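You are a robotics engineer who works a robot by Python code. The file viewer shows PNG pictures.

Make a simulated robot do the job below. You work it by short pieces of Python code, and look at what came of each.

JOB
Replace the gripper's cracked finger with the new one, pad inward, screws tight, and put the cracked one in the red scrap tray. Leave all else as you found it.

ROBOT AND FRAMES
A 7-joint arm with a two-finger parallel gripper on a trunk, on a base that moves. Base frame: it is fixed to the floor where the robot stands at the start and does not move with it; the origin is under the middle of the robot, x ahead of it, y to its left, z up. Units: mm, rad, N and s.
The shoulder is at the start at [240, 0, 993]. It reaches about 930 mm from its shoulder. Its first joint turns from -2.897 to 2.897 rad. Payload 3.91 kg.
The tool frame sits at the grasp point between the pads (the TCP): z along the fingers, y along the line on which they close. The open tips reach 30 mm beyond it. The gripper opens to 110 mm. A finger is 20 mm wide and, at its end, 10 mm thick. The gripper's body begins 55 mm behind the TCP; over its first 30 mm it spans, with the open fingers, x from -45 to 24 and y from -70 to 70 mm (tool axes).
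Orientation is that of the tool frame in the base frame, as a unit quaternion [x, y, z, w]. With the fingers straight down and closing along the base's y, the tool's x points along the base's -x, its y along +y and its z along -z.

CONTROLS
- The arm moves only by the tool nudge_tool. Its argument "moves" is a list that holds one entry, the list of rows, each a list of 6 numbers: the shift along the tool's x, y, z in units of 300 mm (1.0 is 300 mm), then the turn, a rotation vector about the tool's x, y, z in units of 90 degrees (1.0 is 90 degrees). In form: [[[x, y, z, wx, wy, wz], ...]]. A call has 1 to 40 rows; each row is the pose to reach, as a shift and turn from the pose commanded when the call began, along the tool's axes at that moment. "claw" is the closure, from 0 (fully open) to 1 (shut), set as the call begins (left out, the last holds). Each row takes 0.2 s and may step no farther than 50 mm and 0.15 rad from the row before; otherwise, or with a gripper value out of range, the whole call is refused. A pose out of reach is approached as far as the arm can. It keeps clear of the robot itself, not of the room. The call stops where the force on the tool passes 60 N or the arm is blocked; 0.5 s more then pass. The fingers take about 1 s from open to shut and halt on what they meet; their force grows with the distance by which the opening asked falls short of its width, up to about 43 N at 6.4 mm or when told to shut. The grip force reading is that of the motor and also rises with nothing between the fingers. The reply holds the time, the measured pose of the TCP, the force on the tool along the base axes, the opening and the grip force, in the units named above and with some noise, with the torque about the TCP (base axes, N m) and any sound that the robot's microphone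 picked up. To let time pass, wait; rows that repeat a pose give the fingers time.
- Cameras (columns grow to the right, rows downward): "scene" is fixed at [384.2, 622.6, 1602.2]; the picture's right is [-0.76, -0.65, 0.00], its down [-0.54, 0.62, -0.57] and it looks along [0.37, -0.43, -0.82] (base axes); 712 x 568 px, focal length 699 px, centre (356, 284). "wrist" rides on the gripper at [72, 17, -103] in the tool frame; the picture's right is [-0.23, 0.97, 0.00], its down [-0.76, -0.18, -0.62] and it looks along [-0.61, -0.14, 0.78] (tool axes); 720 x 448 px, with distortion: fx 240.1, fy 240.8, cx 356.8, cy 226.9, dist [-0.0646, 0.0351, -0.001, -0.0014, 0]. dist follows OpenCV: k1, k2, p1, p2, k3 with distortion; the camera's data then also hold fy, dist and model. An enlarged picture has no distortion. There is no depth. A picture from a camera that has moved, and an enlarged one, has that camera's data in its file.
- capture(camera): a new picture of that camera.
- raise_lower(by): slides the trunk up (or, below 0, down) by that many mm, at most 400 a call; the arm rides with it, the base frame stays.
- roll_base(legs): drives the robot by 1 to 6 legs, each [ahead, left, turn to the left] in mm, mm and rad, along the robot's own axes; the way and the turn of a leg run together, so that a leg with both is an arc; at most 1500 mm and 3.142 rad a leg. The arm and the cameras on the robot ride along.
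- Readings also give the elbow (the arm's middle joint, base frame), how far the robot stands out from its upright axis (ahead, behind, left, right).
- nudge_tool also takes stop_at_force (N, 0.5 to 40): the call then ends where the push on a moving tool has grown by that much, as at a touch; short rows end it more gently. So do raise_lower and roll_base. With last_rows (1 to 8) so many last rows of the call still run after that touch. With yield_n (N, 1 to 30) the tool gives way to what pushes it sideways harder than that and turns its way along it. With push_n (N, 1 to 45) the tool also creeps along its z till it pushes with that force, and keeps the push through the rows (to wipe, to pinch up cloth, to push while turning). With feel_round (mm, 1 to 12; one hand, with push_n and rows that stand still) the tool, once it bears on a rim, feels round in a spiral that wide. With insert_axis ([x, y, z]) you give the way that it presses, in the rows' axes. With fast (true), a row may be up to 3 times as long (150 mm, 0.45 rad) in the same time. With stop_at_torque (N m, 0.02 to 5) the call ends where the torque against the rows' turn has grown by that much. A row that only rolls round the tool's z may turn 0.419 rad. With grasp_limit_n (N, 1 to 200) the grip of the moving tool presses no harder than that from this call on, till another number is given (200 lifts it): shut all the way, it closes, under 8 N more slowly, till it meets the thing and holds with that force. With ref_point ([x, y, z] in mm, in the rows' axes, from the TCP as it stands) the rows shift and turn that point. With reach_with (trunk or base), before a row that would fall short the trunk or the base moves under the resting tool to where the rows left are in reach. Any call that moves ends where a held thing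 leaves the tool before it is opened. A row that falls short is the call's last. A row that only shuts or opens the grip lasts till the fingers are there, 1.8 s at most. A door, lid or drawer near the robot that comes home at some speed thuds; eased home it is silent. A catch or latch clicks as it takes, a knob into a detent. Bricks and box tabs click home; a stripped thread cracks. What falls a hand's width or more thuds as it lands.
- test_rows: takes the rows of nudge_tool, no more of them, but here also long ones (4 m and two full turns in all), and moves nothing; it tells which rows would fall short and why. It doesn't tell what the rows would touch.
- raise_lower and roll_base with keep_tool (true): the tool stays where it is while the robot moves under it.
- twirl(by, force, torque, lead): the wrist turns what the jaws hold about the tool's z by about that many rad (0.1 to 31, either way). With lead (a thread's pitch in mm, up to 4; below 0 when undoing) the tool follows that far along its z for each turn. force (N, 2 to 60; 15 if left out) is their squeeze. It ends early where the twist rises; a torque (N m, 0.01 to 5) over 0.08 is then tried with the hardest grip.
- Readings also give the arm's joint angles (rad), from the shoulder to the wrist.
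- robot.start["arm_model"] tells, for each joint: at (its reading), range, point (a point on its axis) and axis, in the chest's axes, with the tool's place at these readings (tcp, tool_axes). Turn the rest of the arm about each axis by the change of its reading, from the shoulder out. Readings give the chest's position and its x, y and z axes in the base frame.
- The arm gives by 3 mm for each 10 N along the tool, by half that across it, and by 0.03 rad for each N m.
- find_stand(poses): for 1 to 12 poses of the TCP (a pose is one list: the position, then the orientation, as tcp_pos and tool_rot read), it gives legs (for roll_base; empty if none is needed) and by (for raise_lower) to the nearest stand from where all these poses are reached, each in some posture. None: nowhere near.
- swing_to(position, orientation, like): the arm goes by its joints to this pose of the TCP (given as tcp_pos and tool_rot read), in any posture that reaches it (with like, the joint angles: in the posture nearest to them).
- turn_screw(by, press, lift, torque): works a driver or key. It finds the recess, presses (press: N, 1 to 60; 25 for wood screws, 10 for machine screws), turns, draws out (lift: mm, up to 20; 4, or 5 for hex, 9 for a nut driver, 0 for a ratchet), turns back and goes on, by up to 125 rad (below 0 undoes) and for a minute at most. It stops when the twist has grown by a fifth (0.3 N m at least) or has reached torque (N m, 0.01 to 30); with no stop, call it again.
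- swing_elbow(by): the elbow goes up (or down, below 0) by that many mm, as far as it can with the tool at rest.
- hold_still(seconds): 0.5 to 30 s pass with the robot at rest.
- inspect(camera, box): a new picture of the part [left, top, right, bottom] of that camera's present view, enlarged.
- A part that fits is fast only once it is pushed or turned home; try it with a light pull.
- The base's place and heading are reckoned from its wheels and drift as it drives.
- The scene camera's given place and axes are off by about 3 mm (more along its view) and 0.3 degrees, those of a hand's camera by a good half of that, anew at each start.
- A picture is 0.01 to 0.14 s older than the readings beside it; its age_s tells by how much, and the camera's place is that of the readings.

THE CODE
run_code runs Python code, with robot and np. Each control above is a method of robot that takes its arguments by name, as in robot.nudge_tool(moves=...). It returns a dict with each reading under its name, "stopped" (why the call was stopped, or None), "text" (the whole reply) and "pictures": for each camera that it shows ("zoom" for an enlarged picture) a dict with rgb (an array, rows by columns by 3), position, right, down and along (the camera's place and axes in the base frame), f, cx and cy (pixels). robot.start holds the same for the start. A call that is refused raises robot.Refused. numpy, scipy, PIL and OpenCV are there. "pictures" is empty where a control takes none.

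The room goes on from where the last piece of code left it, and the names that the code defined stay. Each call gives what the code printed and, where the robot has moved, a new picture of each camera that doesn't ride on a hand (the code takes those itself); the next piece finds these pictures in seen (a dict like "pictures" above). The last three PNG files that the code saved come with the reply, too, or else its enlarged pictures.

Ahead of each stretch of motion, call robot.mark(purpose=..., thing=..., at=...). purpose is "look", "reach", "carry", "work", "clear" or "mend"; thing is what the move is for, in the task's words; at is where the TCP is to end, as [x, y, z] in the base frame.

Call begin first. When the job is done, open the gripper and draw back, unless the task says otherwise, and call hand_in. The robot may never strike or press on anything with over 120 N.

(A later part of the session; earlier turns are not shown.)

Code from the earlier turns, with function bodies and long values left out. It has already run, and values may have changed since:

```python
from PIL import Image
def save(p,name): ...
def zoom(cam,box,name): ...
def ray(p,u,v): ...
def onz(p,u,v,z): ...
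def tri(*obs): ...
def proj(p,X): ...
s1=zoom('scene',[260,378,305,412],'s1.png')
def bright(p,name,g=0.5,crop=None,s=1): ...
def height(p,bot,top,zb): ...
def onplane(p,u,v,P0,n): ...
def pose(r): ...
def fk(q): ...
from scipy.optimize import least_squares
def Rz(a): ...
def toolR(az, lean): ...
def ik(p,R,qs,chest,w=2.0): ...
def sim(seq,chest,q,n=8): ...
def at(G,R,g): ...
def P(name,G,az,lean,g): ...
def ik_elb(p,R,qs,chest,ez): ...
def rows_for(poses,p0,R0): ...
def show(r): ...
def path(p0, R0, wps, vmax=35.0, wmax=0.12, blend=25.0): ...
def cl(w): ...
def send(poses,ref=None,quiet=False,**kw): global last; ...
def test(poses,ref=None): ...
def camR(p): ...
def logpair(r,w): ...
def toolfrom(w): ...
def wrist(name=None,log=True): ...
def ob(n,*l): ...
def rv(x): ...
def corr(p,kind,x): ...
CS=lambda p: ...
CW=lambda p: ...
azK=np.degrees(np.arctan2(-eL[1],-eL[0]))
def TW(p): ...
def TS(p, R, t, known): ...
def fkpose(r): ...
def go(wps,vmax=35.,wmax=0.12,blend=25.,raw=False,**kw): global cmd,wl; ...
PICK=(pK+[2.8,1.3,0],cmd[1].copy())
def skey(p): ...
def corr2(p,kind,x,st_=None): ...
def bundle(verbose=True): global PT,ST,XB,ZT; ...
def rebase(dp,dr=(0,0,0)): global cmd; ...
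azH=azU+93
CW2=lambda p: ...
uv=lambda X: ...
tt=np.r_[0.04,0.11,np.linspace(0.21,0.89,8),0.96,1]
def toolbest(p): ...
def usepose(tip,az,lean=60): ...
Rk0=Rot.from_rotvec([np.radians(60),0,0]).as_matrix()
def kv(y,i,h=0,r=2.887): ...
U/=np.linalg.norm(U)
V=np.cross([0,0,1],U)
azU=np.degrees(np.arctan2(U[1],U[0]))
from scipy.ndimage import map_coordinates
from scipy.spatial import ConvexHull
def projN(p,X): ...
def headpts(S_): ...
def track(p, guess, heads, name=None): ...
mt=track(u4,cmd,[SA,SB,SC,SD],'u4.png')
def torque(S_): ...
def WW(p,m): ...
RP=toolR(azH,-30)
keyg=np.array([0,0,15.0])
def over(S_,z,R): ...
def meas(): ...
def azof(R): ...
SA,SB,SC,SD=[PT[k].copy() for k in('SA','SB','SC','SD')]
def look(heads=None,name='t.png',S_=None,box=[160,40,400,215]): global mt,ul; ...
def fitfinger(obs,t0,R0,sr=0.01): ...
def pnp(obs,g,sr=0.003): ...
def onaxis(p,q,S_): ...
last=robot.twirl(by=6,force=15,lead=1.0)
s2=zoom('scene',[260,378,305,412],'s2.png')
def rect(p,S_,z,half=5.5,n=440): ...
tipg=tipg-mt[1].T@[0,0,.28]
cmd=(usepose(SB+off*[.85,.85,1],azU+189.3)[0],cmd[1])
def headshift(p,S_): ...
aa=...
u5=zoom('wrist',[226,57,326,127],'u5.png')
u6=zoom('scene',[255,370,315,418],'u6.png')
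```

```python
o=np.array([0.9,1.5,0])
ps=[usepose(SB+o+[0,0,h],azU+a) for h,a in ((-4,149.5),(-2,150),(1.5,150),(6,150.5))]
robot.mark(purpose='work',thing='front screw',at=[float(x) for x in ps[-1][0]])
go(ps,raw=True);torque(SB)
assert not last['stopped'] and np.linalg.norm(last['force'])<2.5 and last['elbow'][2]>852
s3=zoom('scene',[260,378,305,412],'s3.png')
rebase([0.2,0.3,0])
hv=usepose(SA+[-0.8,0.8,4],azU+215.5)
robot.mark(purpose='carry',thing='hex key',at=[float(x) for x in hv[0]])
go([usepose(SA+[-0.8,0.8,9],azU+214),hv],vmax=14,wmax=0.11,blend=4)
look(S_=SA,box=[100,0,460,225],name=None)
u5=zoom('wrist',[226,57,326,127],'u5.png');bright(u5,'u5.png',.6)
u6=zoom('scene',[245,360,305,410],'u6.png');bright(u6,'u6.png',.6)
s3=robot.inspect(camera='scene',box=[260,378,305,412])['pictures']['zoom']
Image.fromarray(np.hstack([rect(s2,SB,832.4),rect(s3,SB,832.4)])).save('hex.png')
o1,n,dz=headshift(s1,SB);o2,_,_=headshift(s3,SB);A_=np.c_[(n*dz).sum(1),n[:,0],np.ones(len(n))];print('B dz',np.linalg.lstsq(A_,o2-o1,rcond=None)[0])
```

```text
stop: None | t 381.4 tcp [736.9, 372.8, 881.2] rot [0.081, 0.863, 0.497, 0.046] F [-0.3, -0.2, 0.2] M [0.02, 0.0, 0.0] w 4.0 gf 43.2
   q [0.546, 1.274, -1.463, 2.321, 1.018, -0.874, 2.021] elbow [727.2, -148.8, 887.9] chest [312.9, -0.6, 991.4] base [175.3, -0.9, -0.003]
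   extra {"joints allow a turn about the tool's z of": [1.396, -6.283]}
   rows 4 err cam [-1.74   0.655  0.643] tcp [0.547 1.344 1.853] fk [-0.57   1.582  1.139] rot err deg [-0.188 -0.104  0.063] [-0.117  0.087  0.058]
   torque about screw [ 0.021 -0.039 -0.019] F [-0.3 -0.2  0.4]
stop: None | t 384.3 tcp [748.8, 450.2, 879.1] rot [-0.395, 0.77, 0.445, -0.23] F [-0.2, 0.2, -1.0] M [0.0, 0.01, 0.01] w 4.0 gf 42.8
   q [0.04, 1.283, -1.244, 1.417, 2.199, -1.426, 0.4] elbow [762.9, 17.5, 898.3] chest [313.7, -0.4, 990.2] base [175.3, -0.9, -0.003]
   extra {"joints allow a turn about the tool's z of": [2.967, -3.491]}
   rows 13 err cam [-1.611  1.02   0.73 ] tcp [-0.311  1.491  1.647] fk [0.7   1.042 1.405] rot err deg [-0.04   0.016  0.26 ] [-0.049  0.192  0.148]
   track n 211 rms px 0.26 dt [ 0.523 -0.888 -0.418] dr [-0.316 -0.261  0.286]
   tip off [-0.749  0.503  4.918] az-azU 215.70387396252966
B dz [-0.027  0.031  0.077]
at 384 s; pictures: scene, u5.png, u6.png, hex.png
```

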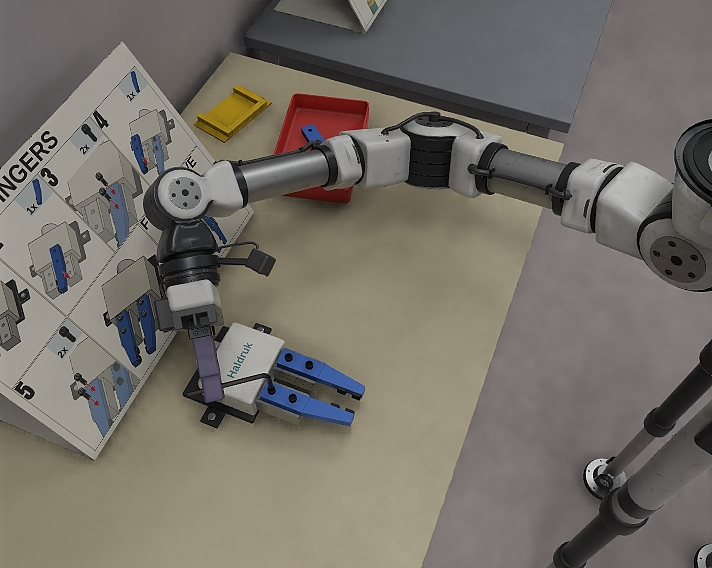

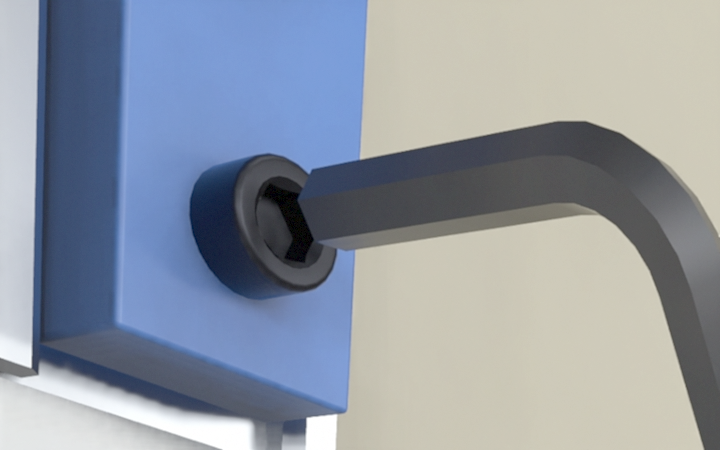

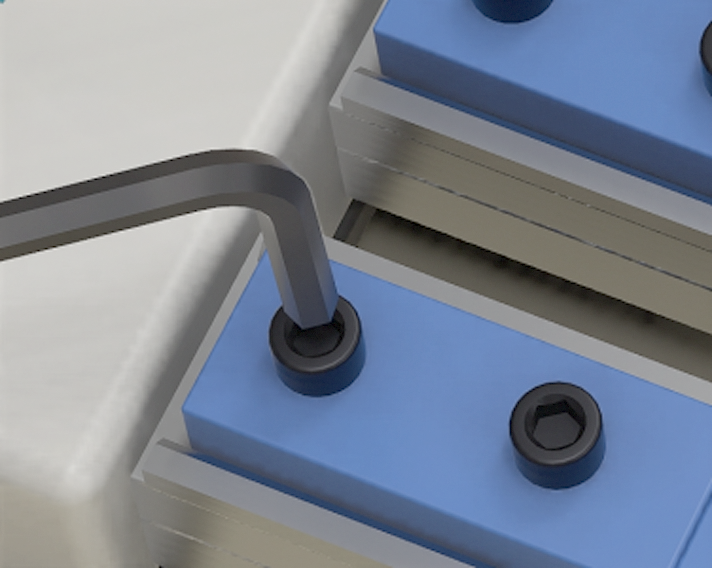

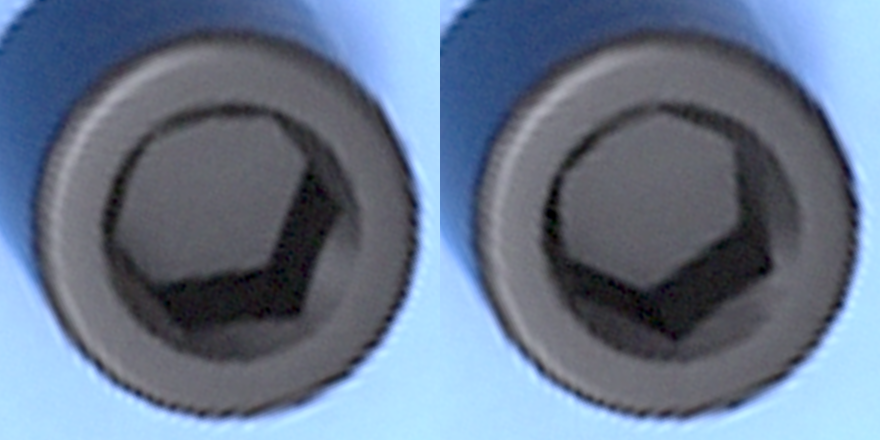

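```python
ww=WW(u5,mt);print(proj(ww,SA))
S_w,_=tri((ww,285.5,222.5),(CS(u6),315.5,334))
X,e=tri((ww,329,209.5),(CS(u6),311.5,304));off=X-S_w;print(off,e,S_w-SA)
tg_new=mt[1].T@(X-mt[0]);print(tg_new-tipg)
tipg=tg_new
cmd=(SA+off-cmd[1]@tipg,cmd[1])
aA=215.3
ps=[usepose(SA+0.15*off*[1,1,0]+[0,0,h],azU+aA) for h in (3.2,1.3)]
robot.mark(purpose='work',thing='rear screw',at=[float(x) for x in usepose(SA+[0,0,-4],azU+aA)[0]])
go(ps,raw=True)
look(S_=SA,box=[100,0,460,225],name=None)
u5=zoom('wrist',[226,57,326,127],'u5.png');bright(u5,'u5.png',.6)
u6=zoom('scene',[245,360,305,410],'u6.png');bright(u6,'u6.png',.6)
```

```text
[289.58  223.014]
[ 0.238 -0.497  6.068] [0.06771948381150356, 0.06771948381148422] [ 0.001 -0.066 -0.399]
[ 0.295 -0.06  -1.608]
stop: None | t 384.8 tcp [749.0, 449.7, 873.2] rot [-0.394, 0.771, 0.445, -0.229] F [-0.3, 0.3, -0.6] M [-0.03, 0.01, -0.03] w 4.0 gf 42.7
   q [0.04, 1.274, -1.248, 1.417, 2.192, -1.424, 0.396] elbow [761.2, 18.5, 894.4] chest [313.7, -0.4, 990.2] base [175.3, -0.9, -0.003]
   extra {"joints allow a turn about the tool's z of": [2.967, -3.491]}
   rows 2 err cam [-0.257  0.136 -1.647] tcp [-0.121  0.959 -0.801] fk [ 0.133  1.42  -0.777] rot err deg [-0.196  0.16   0.39 ] [-0.081  0.129  0.163]
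   track n 211 rms px 0.28 dt [-0.479 -0.075  0.821] dr [-0.309 -0.269  0.361]
   tip off [-0.044 -0.433  1.148] az-azU 215.57646983350878
at 385 s; pictures: scene, u5.png, u6.png
```

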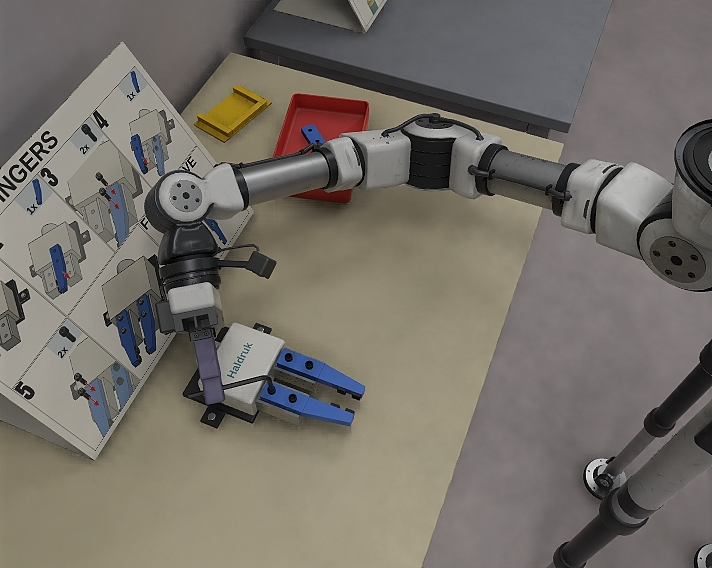

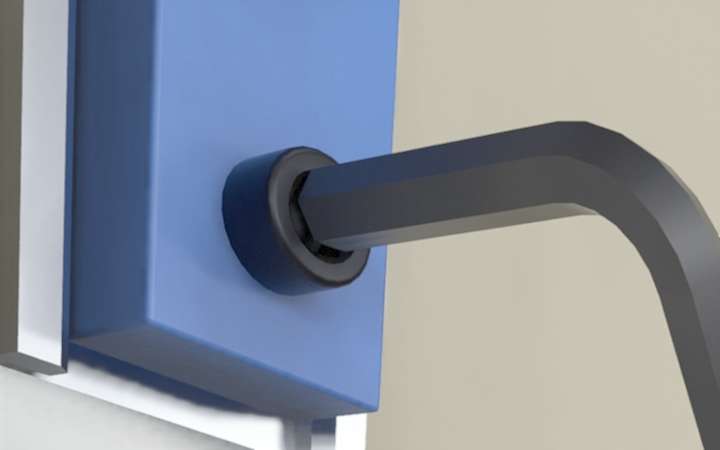

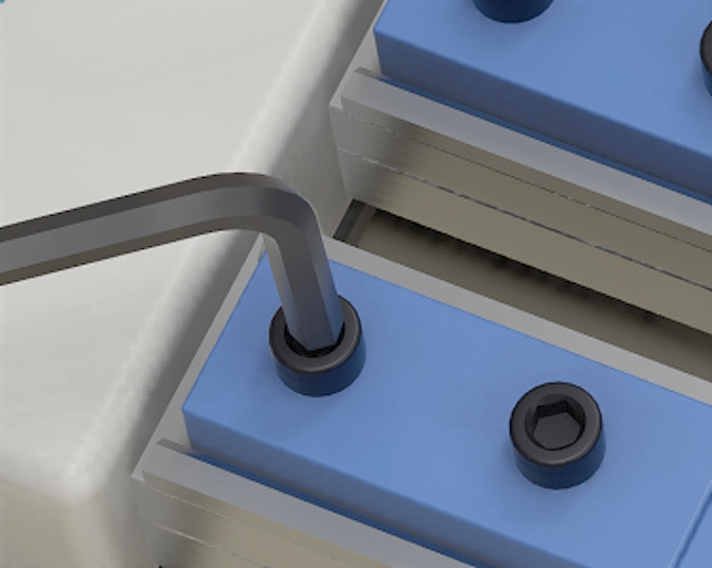

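```python
rebase([-0.1,-0.2,0])
ps=[usepose(SA+[0,0,h],azU+aA) for h in (0.6,-1.2,-3.2,-4.9)]
go(ps,raw=True);torque(SA)
look(S_=SA,box=[100,0,460,225],name=None)
u5=zoom('wrist',[226,57,326,127],'u4.png');bright(u5,'u4.png',.6)
assert (mt[0]+mt[1]@tipg-SA)[2]<-3.0 and last['force'][2]<6
robot.mark(purpose='work',thing='rear screw',at=[float(x) for x in usepose(SA+[0,0,-4.9],azU+171)[0]])
aa=aA
for steps in ((3,7,12,17,22,26),(4,8),(3,6),(2.5,5),(2.5,5)):
    go([usepose(SA+[0,0,-5.0],azU+aa-d) for d in steps],raw=True);aa-=steps[-1];T=torque(SA);print(aa)
    if last['stopped'] or abs(T[2])>0.61 or abs(T[2])<0.25 or last['elbow'][2]<860: break
look(S_=SA,box=[100,0,460,225],name=None)
u5=zoom('wrist',[226,57,326,127],'u5.png');bright(u5,'u5.png',.6)
u6=zoom('scene',[245,360,305,410],'u6.png');bright(u6,'u6.png',.6)
```

```text
stop: None | t 386.0 tcp [748.8, 450.1, 869.4] rot [-0.393, 0.771, 0.444, -0.23] F [0.1, 0.1, 4.3] M [-0.16, 0.23, 0.0] w 4.0 gf 42.9
   q [0.044, 1.279, -1.269, 1.412, 2.204, -1.414, 0.382] elbow [764.0, 18.9, 897.6] chest [313.3, -0.3, 992.4] base [175.3, -0.9, -0.003]
   extra {"joints allow a turn about the tool's z of": [2.967, -3.491]}
   rows 4 err cam [0.238 1.153 1.217] tcp [-0.285  1.285  1.599] fk [0.621 1.45  2.135] rot err deg [-0.249  0.313  0.261] [-0.241  0.223  0.152]
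   torque about screw [0.044 0.022 0.   ] F [0.1 0.1 4.5]
   track n 201 rms px 0.48 dt [-0.377 -0.191 -0.718] dr [-0.311 -0.15   0.484]
   tip off [ 0.063  0.077 -3.673] az-azU 215.50682597086765
stop: None | t 387.8 tcp [762.7, 427.2, 868.1] rot [-0.212, 0.838, 0.488, -0.121] F [-2.3, 5.5, 4.1] M [0.17, -0.04, 0.05] w 3.8 gf 42.9
   q [0.298, 1.251, -1.351, 1.765, 1.974, -1.016, 0.787] elbow [752.5, -69.1, 883.9] chest [313.1, -0.1, 992.0] base [175.3, -0.8, -0.001]
   extra {"joints allow a turn about the tool's z of": [2.793, -3.84]}
   rows 6 err cam [-0.642  2.67   0.575] tcp [-1.245  3.641  0.399] fk [-0.854  4.034  2.416] rot err deg [ 0.257 -0.119  0.173] [ 0.436 -0.034  0.203]
   torque about screw [ 0.076 -0.383  0.438] F [-2.3  5.5  4.3]
189.3
stop: None | t 388.6 tcp [765.2, 419.2, 869.0] rot [-0.157, 0.85, 0.496, -0.085] F [-1.0, 6.8, 2.5] M [0.24, -0.11, 0.01] w 3.8 gf 43.2
   q [0.367, 1.264, -1.389, 1.868, 1.861, -0.902, 0.949] elbow [748.8, -91.5, 889.1] chest [313.3, 0.0, 992.0] base [175.3, -0.9, -0.003]
   extra {"joints allow a turn about the tool's z of": [2.618, -4.014]}
   rows 2 err cam [0.201 4.411 1.373] tcp [-0.862  4.477  1.299] fk [-0.477  4.562  3.054] rot err deg [ 0.431 -0.377  0.587] [ 0.611 -0.461  0.503]
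   torque about screw [ 0.036 -0.317  0.456] F [-1.   6.8  2.7]
181.3
stop: None | t 389.4 tcp [768.1, 413.0, 869.7] rot [-0.111, 0.856, 0.502, -0.059] F [1.9, 7.1, 8.6] M [0.21, -0.19, 0.18] w 3.8 gf 43.0
   q [0.419, 1.292, -1.435, 1.944, 1.765, -0.803, 1.098] elbow [746.4, -110.9, 896.8] chest [313.3, -0.1, 992.6] base [175.3, -0.9, -0.003]
   extra {"joints allow a turn about the tool's z of": [2.618, -4.014]}
   rows 2 err cam [-0.37   4.06  -0.293] tcp [1.269 5.051 1.999] fk [-0.048  4.557  2.493] rot err deg [ 0.668 -0.38   0.313] [ 0.829 -0.406  0.376]
   torque about screw [ 0.028 -0.703  0.634] F [1.9 7.1 8.8]
175.3
   track n 227 rms px 0.48 dt [-1.286 -1.18   0.057] dr [-0.172 -0.026  0.181]
   tip off [-0.508  3.182 -4.603] az-azU 175.64170034390818
at 389 s; pictures: scene, u4.png, u5.png, u6.png
```

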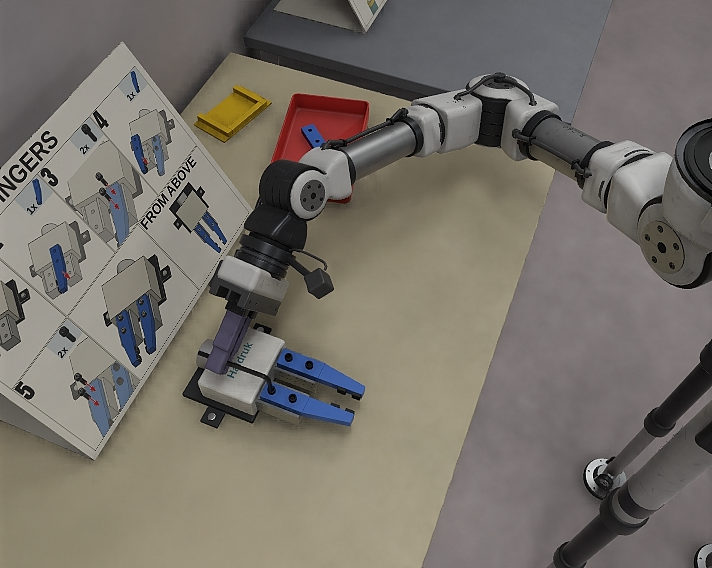

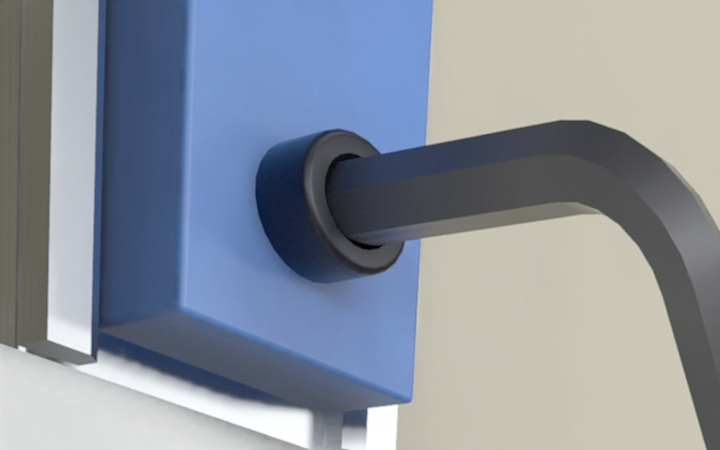

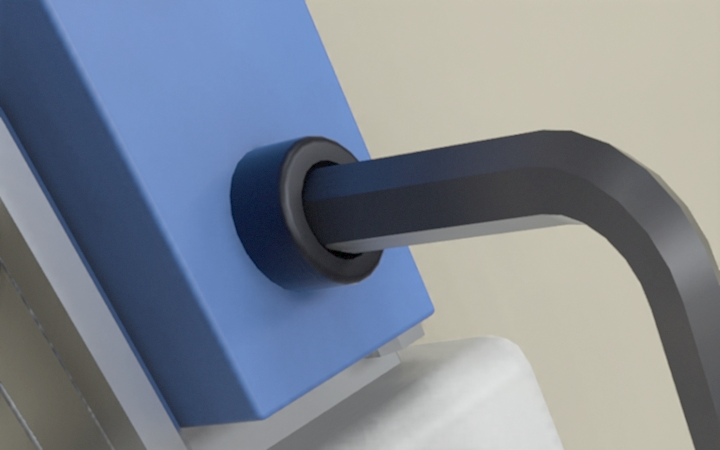

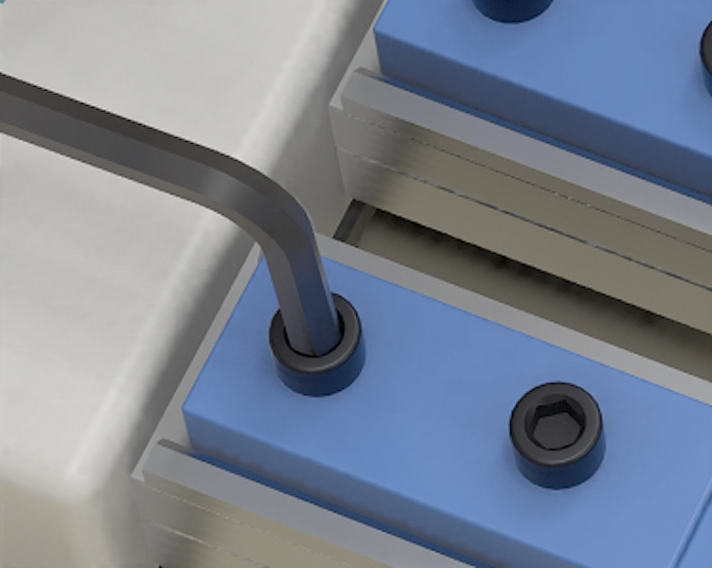

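```python
o=np.array([0,0.5,0])
go([usepose(SA+o+[0,0,h],azU+aa-d) for h,d in ((-4.4,3),(-4.2,6.5))],raw=True);aa-=6.5;T=torque(SA)
look(S_=SA,box=[100,0,460,225],name=None)
u5=zoom('wrist',[226,57,326,127],'u5.png');bright(u5,'u5.png',.6)
```

```text
stop: None | t 390.2 tcp [767.6, 405.2, 868.5] rot [-0.064, 0.86, 0.505, -0.029] F [1.8, 8.9, 3.9] M [0.23, -0.39, 0.1] w 3.8 gf 42.8
   q [0.466, 1.335, -1.482, 2.025, 1.621, -0.71, 1.3] elbow [742.1, -129.6, 908.2] chest [313.1, -0.7, 991.6] base [175.3, -0.8, -0.001]
   extra {"joints allow a turn about the tool's z of": [2.443, -4.189]}
   rows 2 err cam [-0.788  4.114  0.113] tcp [ 0.741  4.136 -0.001] fk [0.235 3.386 0.513] rot err deg [ 0.747 -0.646  0.466] [ 0.892 -0.732  0.467]
   torque about screw [-0.082 -0.596  0.683] F [1.8 8.9 4.1]
   track n 239 rms px 0.50 dt [-0.678 -0.828  0.375] dr [-0.276  0.002  0.092]
   tip off [-0.253  3.544 -4.512] az-azU 169.2617603762418
at 390 s; pictures: scene, u5.png
```

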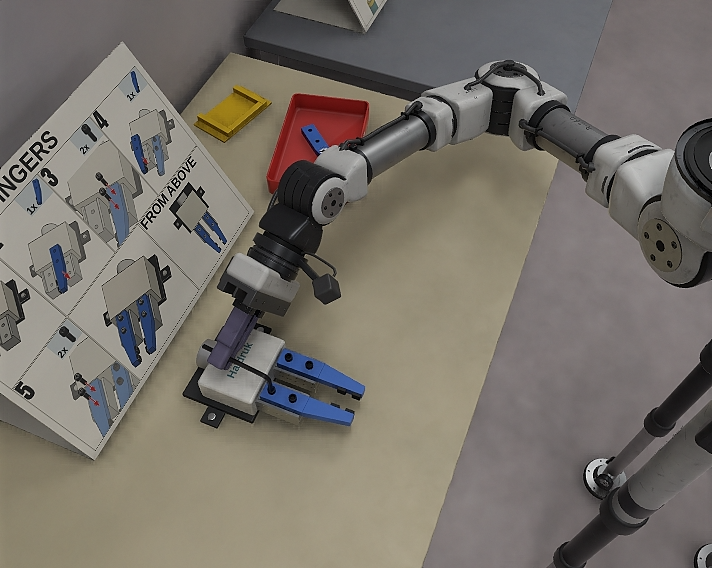

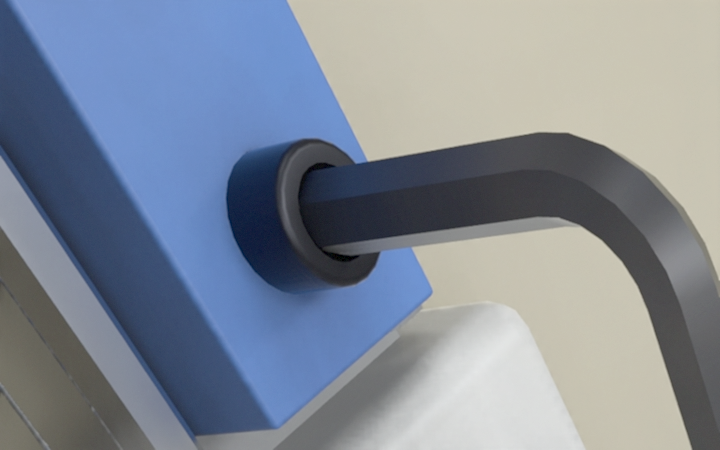

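```python
o=np.array([-0.1,2.7,0])
ps=[usepose(SA+o+[0,0,h],azU+a) for h,a in ((-4,173.5),(-2,174),(1.5,174),(6,174))]
robot.mark(purpose='work',thing='rear screw',at=[float(x) for x in ps[-1][0]])
go(ps,raw=True);torque(SA)
look(S_=SA,box=[100,0,460,225],name=None)
u5=zoom('wrist',[226,57,326,127],'u5.png');bright(u5,'u5.png',.6)
u6=zoom('scene',[245,360,305,410],'u6.png');bright(u6,'u6.png',.6)
u7=zoom('wrist',[250,60,430,200],'u7.png');bright(u7,'u7.png',.6)
```

```text
stop: None | t 391.3 tcp [766.6, 408.3, 877.8] rot [-0.095, 0.861, 0.496, -0.056] F [0.6, -0.2, -1.0] M [0.0, -0.03, 0.02] w 3.9 gf 43.0
   q [0.426, 1.323, -1.433, 1.962, 1.751, -0.792, 1.164] elbow [750.4, -112.7, 908.1] chest [313.2, -1.0, 991.6] base [175.3, -0.9, -0.003]
   extra {"joints allow a turn about the tool's z of": [2.618, -4.189]}
   rows 4 err cam [-0.853 -1.175 -1.848] tcp [-0.203 -0.873 -0.901] fk [ 0.146  0.111 -1.061] rot err deg [-0.1    0.035  0.015] [-0.121  0.102 -0.089]
   torque about screw [0.006 0.049 0.004] F [ 0.6 -0.2 -0.8]
   track n 242 rms px 0.49 dt [-0.057  0.933 -0.02 ] dr [-0.245 -0.001  0.214]
   tip off [-0.723  2.162  4.698] az-azU 173.9626255874169
at 391 s; pictures: scene, u5.png, u6.png, u7.png
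```

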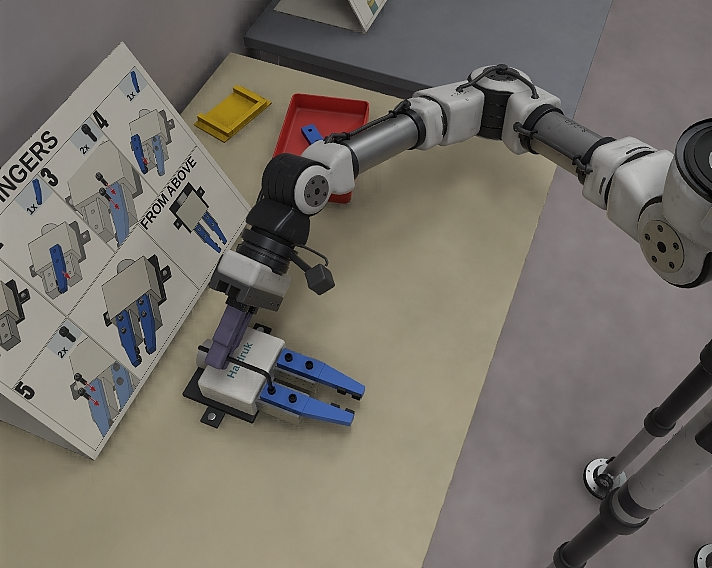

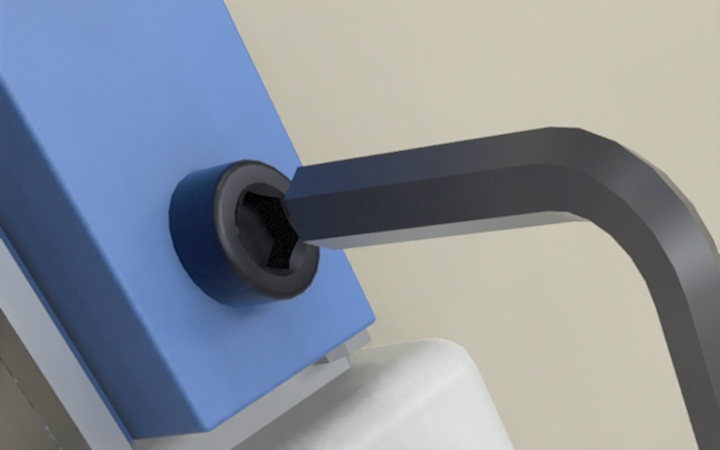

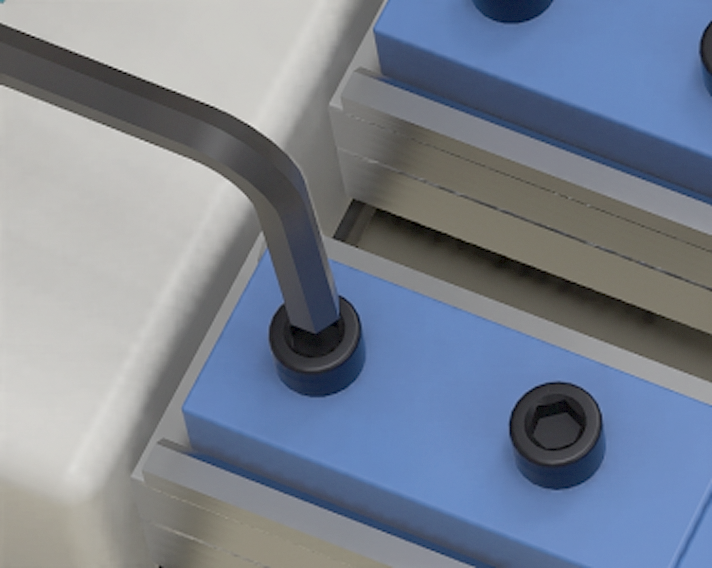

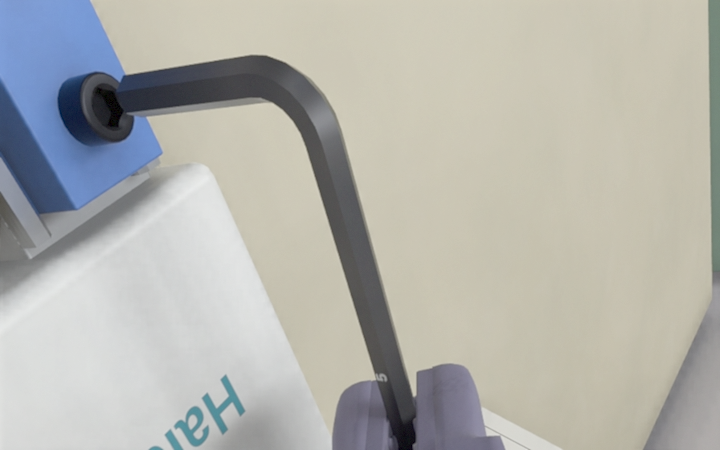

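```python
tw5,tw7=TW(u5),TW(u7)
sc=CS(u6);sh=proj(sc,SA)-[315.5,334]
corner0=np.array([63.7,0,15.2]);eS0=Rk0[:,2];n0=-Rk0[:,1]
def kp(y,X): return keyg+y[:3]+rv(y[3:])@(np.array(X)-keyg)
def vert(i,h=0): a=np.radians(60*i);return corner0+Rk0@[2.887*np.cos(a),2.887*np.sin(a),33-h]
def fk_(y):
    r=[proj(tw5,kp(y,vert(i)))-q for i,q in ((0,(297,167)),(5,(284,198)),(4,(301,240)),(3,(332,249)))]
    r.append(proj(tw7,kp(y,corner0-[45.2,0,0]+2.5*n0))-[381,378])
    r.append(proj(sc,mt[0]+mt[1]@kp(y,corner0+33*eS0))-sh-[313,306])
    q=proj(tw5,kp(y,vert(0,22)));r.append([q[1]-(167+(q[0]-297)*(128-167)/(543-297))])
    return np.r_[np.concatenate(r),y[0]/1,y[1]/.15,y[2]/1.5,y[5]/.006]
s=least_squares(fk_,np.zeros(6));yk=s.x;print(yk[:3],np.degrees(yk[3:]),np.round(s.fun,1))
Rkey=rv(yk[3:]);kg=keyg+yk[:3]
GH=SA+U*60+V*(-87);GH[2]=828.3
RP3=RP@Rkey.T;hvP=(at(GH+[0,0,1.3],RP3,kg),RP3)
R1=toolR(azH+6,-24)@Rkey.T
tipg=kp(yk,corner0+33*eS0)
ps=path(*cmd,[(at(GH+[0,0,34],R1,kg),R1),hvP],blend=20)
print(np.round([np.r_[uv(p+R@tipg),uv(p+R@[10,0,30])] for p,R in ps]).tolist());test(ps,cmd)
```

```text
[-0.354 -0.052  0.891] [0.297 4.633 0.235] [ 0.2 -0.4 -0.4  1.4  1.   1.1  0.8  0.5  1.6  1.6  5.   2.6 -0.4 -0.4
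 -0.3  0.6  0.7]
[[-0.0, -1.0, 841.0, 56.0, 9.0, 863.0], [-1.0, -3.0, 843.0, 57.0, 6.0, 862.0], [-2.0, -5.0, 845.0, 58.0, 1.0, 861.0], [-2.0, -7.0, 848.0, 58.0, -4.0, 859.0], [-2.0, -9.0, 850.0, 59.0, -9.0, 857.0], [-2.0, -11.0, 852.0, 59.0, -14.0, 856.0], [-2.0, -12.0, 854.0, 59.0, -20.0, 855.0], [-1.0, -14.0, 856.0, 59.0, -25.0, 853.0], [-0.0, -15.0, 857.0, 59.0, -31.0, 852.0], [1.0, -17.0, 859.0, 59.0, -36.0, 851.0], [3.0, -18.0, 860.0, 59.0, -42.0, 850.0], [4.0, -19.0, 860.0, 58.0, -48.0, 850.0], [6.0, -21.0, 861.0, 57.0, -53.0, 849.0], [8.0, -22.0, 861.0, 56.0, -59.0, 849.0], [11.0, -24.0, 861.0, 56.0, -64.0, 848.0], [13.0, -26.0, 860.0, 55.0, -70.0, 848.0], [16.0, -28.0, 859.0, 53.0, -75.0, 848.0], [19.0, -28.0, 851.0, 53.0, -79.0, 840.0], [22.0, -26.0, 837.0, 52.0, -78.0, 825.0], [24.0, -25.0, 829.0, 52.0, -78.0, 817.0]]
every row is in reach
at 391 s; pictures: scene
```

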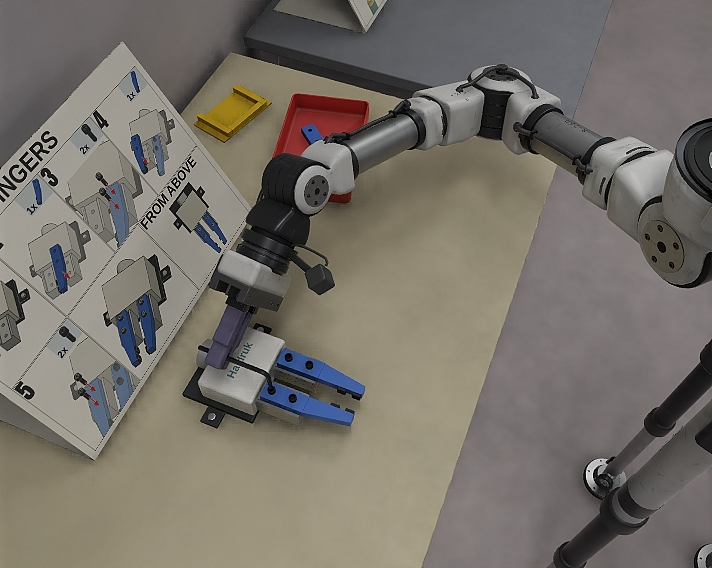

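```python
rebase([-0.4,-0.4,-0.8])
robot.mark(purpose='carry',thing='hex key',at=[float(x) for x in hvP[0]])
go([(at(GH+[0,0,34],R1,kg),R1),hvP],blend=20)
look(box=[130,0,430,190]);print('key centre',uv(mt[0]+mt[1]@kg),'tip',uv(mt[0]+mt[1]@tipg))
a13=zoom('scene',[215,290,305,380],'a13.png')
s4=robot.inspect(camera='scene',box=[260,378,305,412])['pictures']['zoom']
Image.fromarray(np.hstack([rect(s4,SA,832.4),rect(s4,SB,832.4)])).save('hex.png')
print(proj(CS(a13),mt[0]+mt[1]@tipg),proj(TW(ul),tipg))
```

```text
stop: None | t 395.8 tcp [794.3, 347.8, 843.6] rot [0.531, 0.808, -0.23, -0.111] F [-0.5, -0.5, -0.5] M [0.02, -0.05, -0.01] w 3.9 gf 43.0
   q [-0.079, 1.812, -1.812, 1.299, 2.234, -1.78, 2.498] elbow [761.3, 60.3, 1069.5] chest [313.2, -1.0, 991.1] base [175.3, -0.9, -0.003]
   extra {"joints allow a turn about the tool's z of": [0.698, -5.585]}
   rows 20 err cam [ 0.784  0.739 -0.03 ] tcp [0.986 2.45  0.291] fk [0.653 1.564 0.239] rot err deg [ 0.181 -0.303  0.222] [ 0.332 -0.299  0.135]
   track n 312 rms px 0.26 dt [-0.592  0.865 -0.402] dr [ 0.223 -0.049  0.063]
key centre [ 61.229 -84.67  829.227] tip [ 24.675 -22.887 828.977]
[367.018 492.676] [333.898 212.884]
at 396 s; pictures: scene, t.png, a13.png, hex.png
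```

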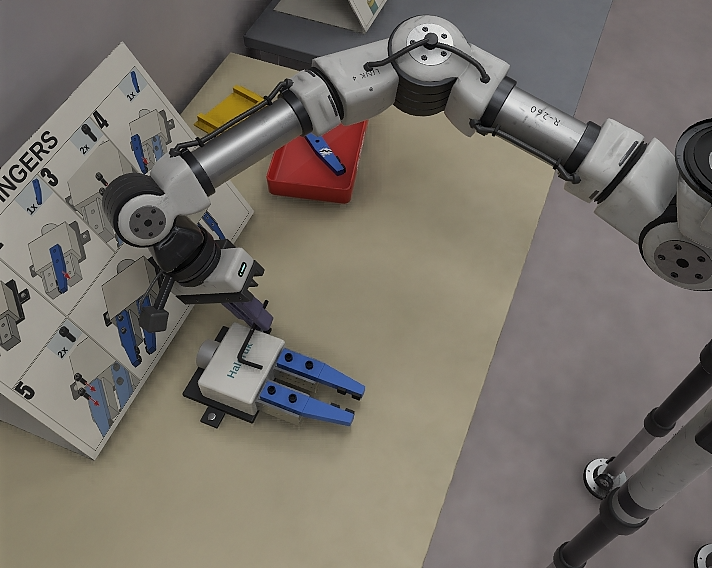

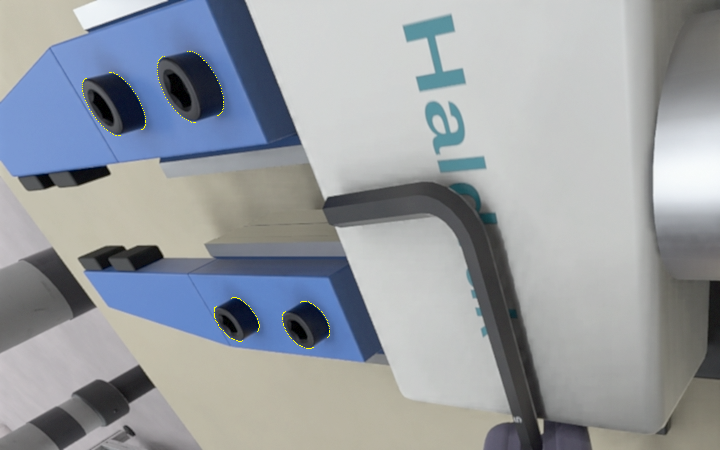

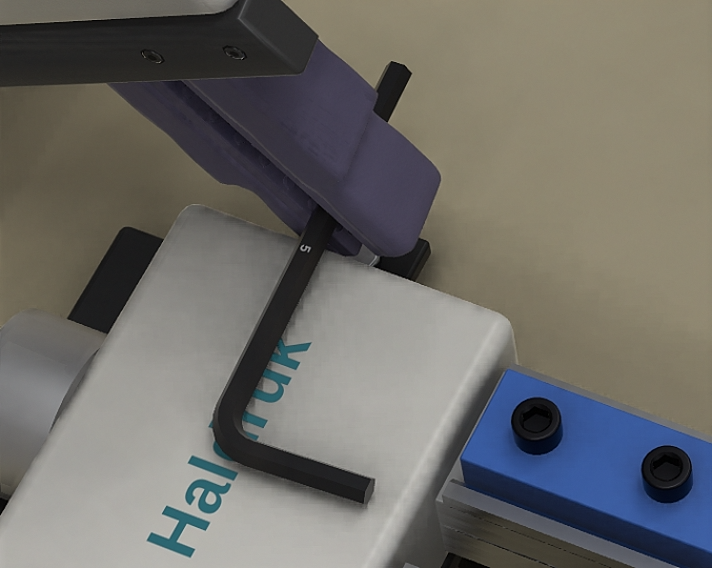

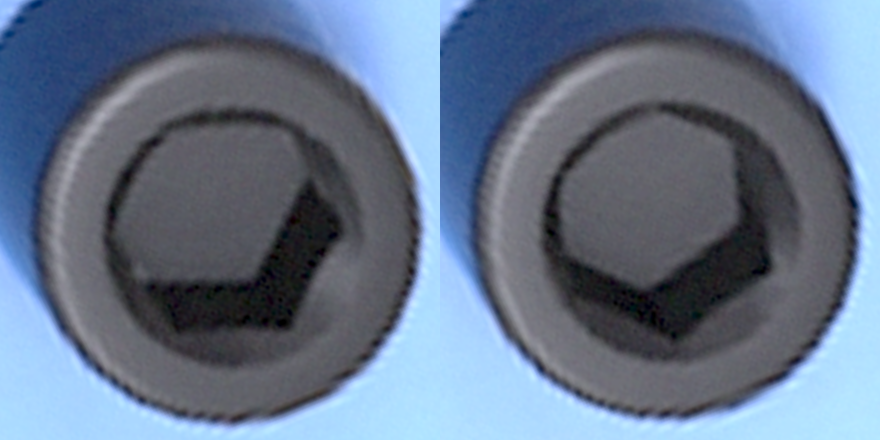

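```python
cmd=(cmd[0]+0.85*(mt[0]-cmd[0]),rv(np.radians([.2,-.25,.15]))@cmd[1])
GH=SA+U*61+V*(-85.7);GH[2]=828.3
tg=(at(GH,RP3,kg),RP3)
go([tg],raw=True)
GH2=GH-0.5*V
sw=[]
for t in tt:
    R=toolR(azH,-30+58*t)@rv(-yk[3:]*(1-t));sw.append((at(GH+(GH2-GH)*t,R,kg+(np.array([0,0,24.3])-kg)*t),R))
robot.mark(purpose='reach',thing='hex key',at=[float(x) for x in sw[-1][0]])
go([cmd]+sw,raw=True,claw=cl(19))
look([SA,SC,SD],box=[50,0,450,250]);print('grip point',uv(mt[0]+mt[1]@[0,0,24.3]))
a13=zoom('scene',[215,290,305,380],'a13.png');a14=zoom('wrist',[310,140,410,215],'a14.png');bright(a14,'a14.png',.7)
```

```text
stop: None | t 396.2 tcp [793.7, 346.5, 843.4] rot [0.531, 0.806, -0.235, -0.112] F [-0.6, -0.1, 0.3] M [0.0, 0.0, 0.01] w 3.9 gf 42.3
   q [-0.082, 1.808, -1.813, 1.292, 2.238, -1.791, 2.498] elbow [761.4, 64.1, 1066.5] chest [313.2, -0.9, 991.1] base [175.3, -0.9, -0.003]
   extra {"joints allow a turn about the tool's z of": [0.698, -5.585]}
   rows 1 err cam [-0.67   1.363  0.499] tcp [-0.143 -0.403  1.391] fk [-0.264 -0.722  1.143] rot err deg [-0.148  0.249 -0.009] [-0.123  0.124  0.05 ]
stop: None | t 399.8 tcp [777.1, 337.2, 851.2] rot [0.547, 0.802, 0.201, 0.135] F [0.3, 0.2, 0.2] M [0.01, 0.0, 0.01] w 18.9 gf 0.1
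   q [0.216, 1.473, -1.403, 2.129, 1.086, -1.721, 3.019] elbow [772.1, -42.6, 964.4] chest [312.9, -1.0, 991.5] base [175.3, -0.9, -0.003]
   extra {"joints allow a turn about the tool's z of": [0.175, -6.109]}
   rows 13 err cam [-1.384  0.557  0.127] tcp [ 0.404 -0.57   1.444] fk [ 0.011 -0.768  0.62 ] rot err deg [ 0.141  0.228 -0.329] [ 0.182  0.062 -0.274]
   track n 209 rms px 0.53 dt [-0.317 -0.377 -0.549] dr [ 0.101 -0.041  0.17 ]
grip point [ 60.12  -86.195 828.543]
at 400 s; pictures: scene, t.png, a13.png, a14.png
```

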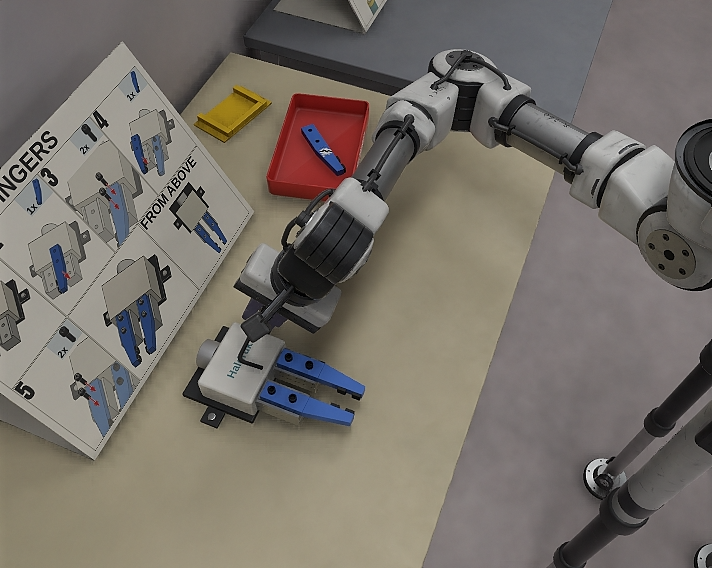

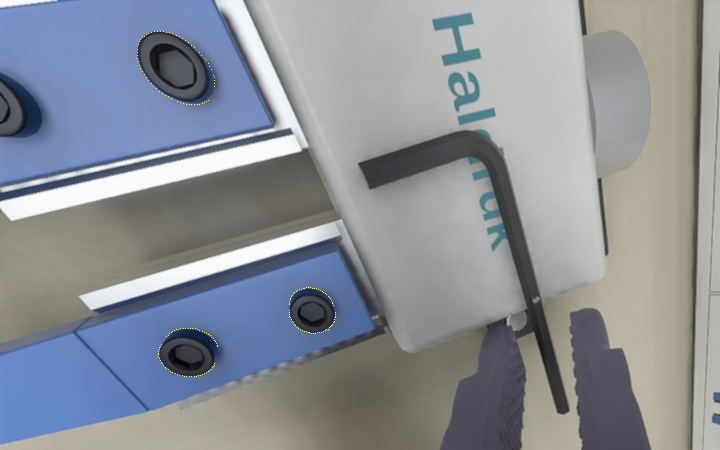

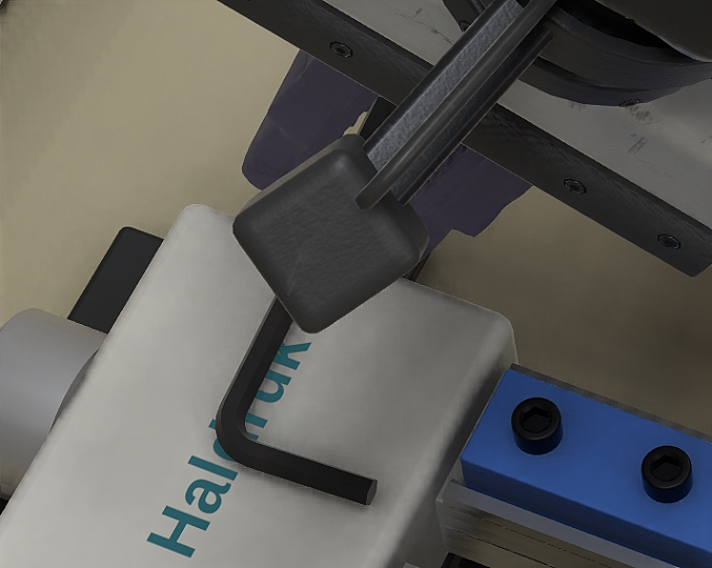

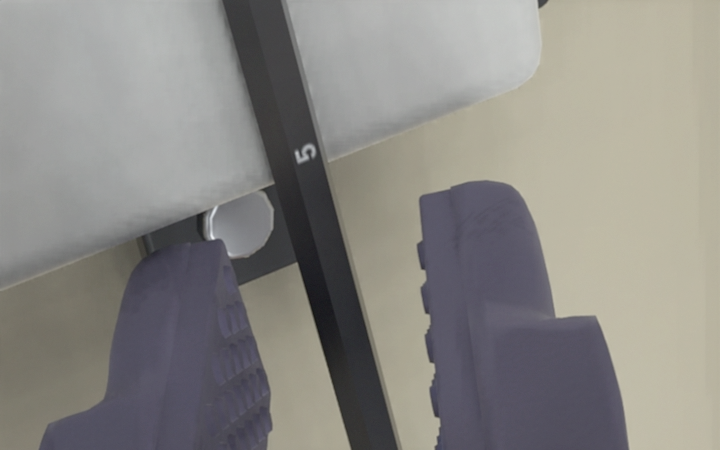

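```python
X=onz(WW(a14,mt),306,154,830.7)-[0,0,2.5];k5=mt[1].T@(X-mt[0]);print(k5)
assert 22.5<k5[2]<26.2 and abs(k5[1])<1.5
go([cmd],raw=True,claw=1.0)
assert 3<last['gripper_width']<5.5
cmd=(cmd[0]+0.7*(mt[0]-cmd[0]),rv(np.radians([.12,.12,-.25]))@cmd[1])
kg=np.array([k5[0],0,k5[2]])
F0=PT['five']-[0,0,2.5];RK2=toolR(azK,28.5);pK2=at(F0,RK2,kg);print(pK2,PICK[0])
wps=[(cmd[0]+[0,0,30],cmd[1]),(np.array([900,70,888.]),toolR(100,28)),(pK2+[-14,0,48],RK2),(pK2+[-1,0,12],RK2)]
ps=path(*cmd,wps,blend=25);print(np.round([p for p,R in ps]).tolist());test(ps,cmd)
robot.mark(purpose='carry',thing='hex key',at=[float(x) for x in pK2])
go(ps,raw=True)
a7=zoom('wrist',[230,0,450,230],'a7.png');a8=zoom('scene',[190,60,280,145],'a8.png');bright(a8,'a8.png',0.7)
```

```text
[19.706  0.032 24.784]
stop: None | t 400.6 tcp [777.1, 337.3, 851.2] rot [0.547, 0.802, 0.201, 0.135] F [0.4, 0.2, 0.9] M [0.01, 0.0, 0.02] w 3.7 gf 42.7
   q [0.216, 1.475, -1.403, 2.129, 1.086, -1.721, 3.019] elbow [772.1, -42.6, 964.4] chest [313.0, -0.9, 991.5] base [175.3, -0.9, -0.003]
   extra {'mean force': [0.1, -0.04, -0.02], "joints allow a turn about the tool's z of": [0.175, -6.109]}
   rows 1 err cam [-1.372  0.657  0.134] tcp [ 0.404 -0.47   1.444] fk [ 0.372 -0.742  1.107] rot err deg [ 0.141  0.221 -0.33 ] [ 0.182  0.062 -0.274]
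[1137.313   46.264  816.549] [1139.288   49.505  817.683]
[[776.0, 338.0, 861.0], [780.0, 330.0, 876.0], [793.0, 302.0, 881.0], [807.0, 270.0, 882.0], [822.0, 239.0, 883.0], [836.0, 208.0, 884.0], [851.0, 176.0, 885.0], [865.0, 145.0, 886.0], [880.0, 113.0, 887.0], [895.0, 83.0, 887.0], [922.0, 68.0, 886.0], [956.0, 64.0, 882.0], [990.0, 60.0, 879.0], [1024.0, 57.0, 875.0], [1059.0, 53.0, 871.0], [1093.0, 50.0, 868.0], [1122.0, 47.0, 857.0], [1132.0, 46.0, 839.0], [1136.0, 46.0, 829.0]]
every row is in reach
stop: None | t 404.8 tcp [1137.4, 48.0, 830.1] rot [0.66, 0.71, 0.178, 0.17] F [-0.2, 0.7, -1.4] M [-0.03, -0.01, -0.05] w 3.7 gf 42.9
   q [0.527, 1.422, -1.306, 1.237, 1.056, -1.358, 2.168] elbow [739.1, -149.3, 944.2] chest [312.9, -0.9, 991.2] base [175.3, -0.9, -0.003]
   extra {"joints allow a turn about the tool's z of": [0.873, -5.236]}
   rows 19 err cam [0.296 1.481 0.93 ] tcp [1.087 1.736 1.551] fk [0.006 1.135 0.84 ] rot err deg [-0.384  0.046  0.272] [-0.369 -0.018  0.164]
at 405 s; pictures: scene, a7.png, a8.png
```

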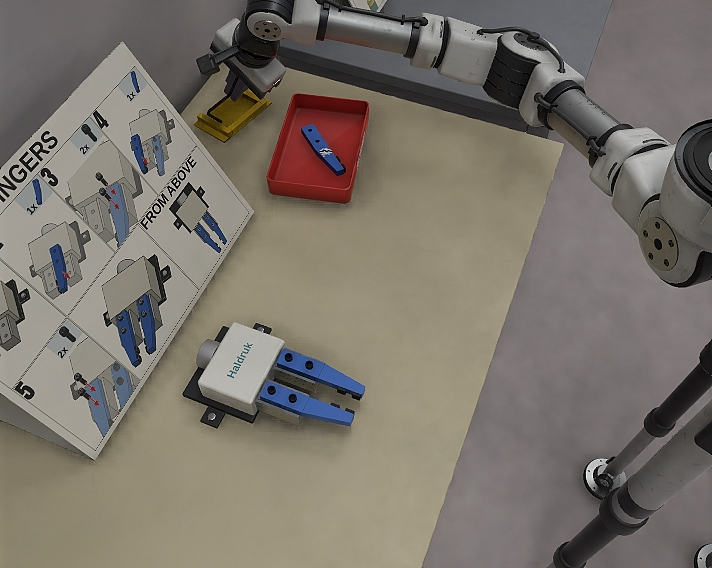

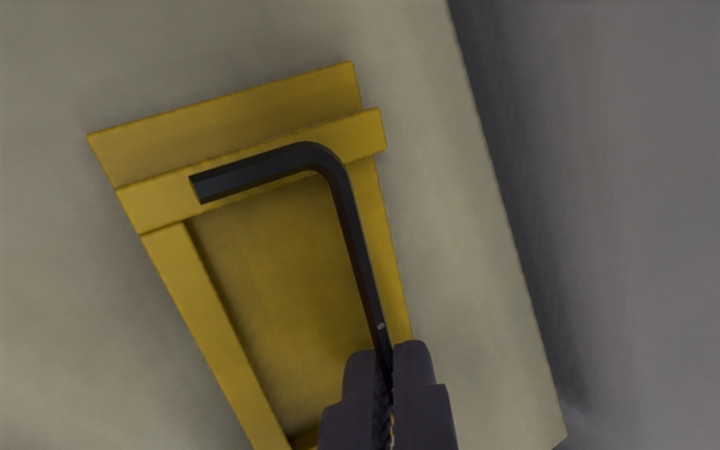

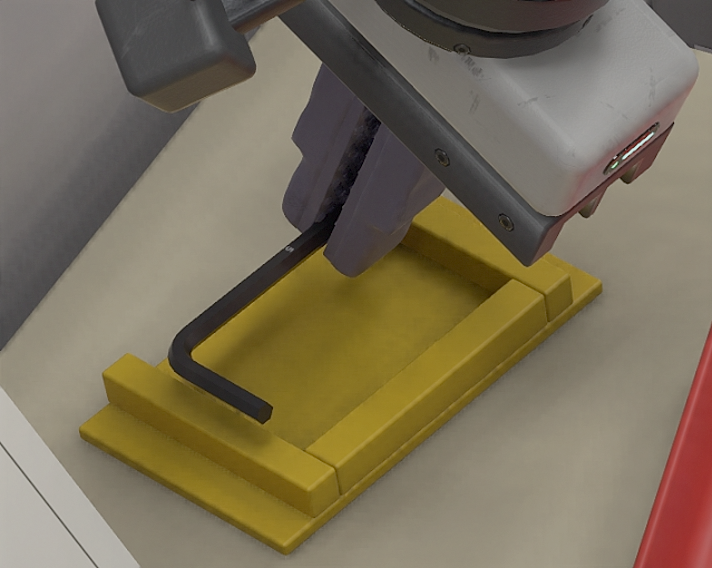

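```python
g=meas()
m=pnp([(a7,PT['r1a'],(378,107)),(a7,PT['r1b'],(387,149)),(a7,PT['r1c'],(114,189)),(a7,PT['r1d'],(137,233)),(a7,PT['pa'],(351,60)),(a7,PT['pb'],(86,134))],g)
X,e=tri((WW(a7,m),381,326.5),(CS(a8),289.5,248));print(X-PT['five'],e,m[0]+m[1]@kg-F0)
d=m[0]+m[1]@kg-F0
assert np.linalg.norm(d[:2])<4 and 10<d[2]<16
c0=cmd[0]-[0.7*d[0],0.85*d[1],0];Rr=rv(np.radians([.25,0,-.15]))@cmd[1]
ps=[(c0-[0,0,f*(d[2]+0.3)],Rr) for f in (.2,.5,.78,.93,1)]
go(ps,raw=True,stop_at_force=3)
a7=zoom('wrist',[230,0,450,230],'a7.png');a8=zoom('scene',[200,70,260,130],'a8.png');bright(a8,'a8.png',0.7)
```

```text
pnp res [ 0.1 -0.1 -0.4 -0.5 -0.6  0.1  0.3 -0.7  0.6  0.3 -0.1  1. ] [-1.335 -1.061 -0.421] [-0.037 -0.001  0.067]
[-2.566  0.691 13.219] [0.32087002919814295, 0.3208700291980965] [-2.478  0.283 12.537]
stop: stopped in row 5: the force on the tool changed by as much as was asked; the commanded pose now lies on the row's line, as far along as the tool got | t 406.5 tcp [1140.1, 47.6, 817.7] rot [0.66, 0.711, 0.178, 0.166] F [-0.3, 0.7, 0.0] M [0.01, 0.0, -0.01] w 3.7 gf 43.3
   q [0.524, 1.421, -1.33, 1.218, 1.072, -1.33, 2.164] elbow [740.6, -148.6, 943.7] chest [313.0, -0.9, 991.2] base [175.3, -0.9, -0.003]
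   extra {"joints allow a turn about the tool's z of": [0.873, -5.236], 'stopped in row 5': "the force on the tool changed by as much as was asked; the commanded pose now lies on the row's line, as far along as the tool got"}
   rows 5 err cam [0.98  2.777 2.009] tcp [2.053 1.577 1.988] fk [1.004 1.583 2.578] rot err deg [-0.251  0.325  0.425] [-0.336  0.326  0.473]
at 406 s; pictures: scene, a7.png, a8.png
```

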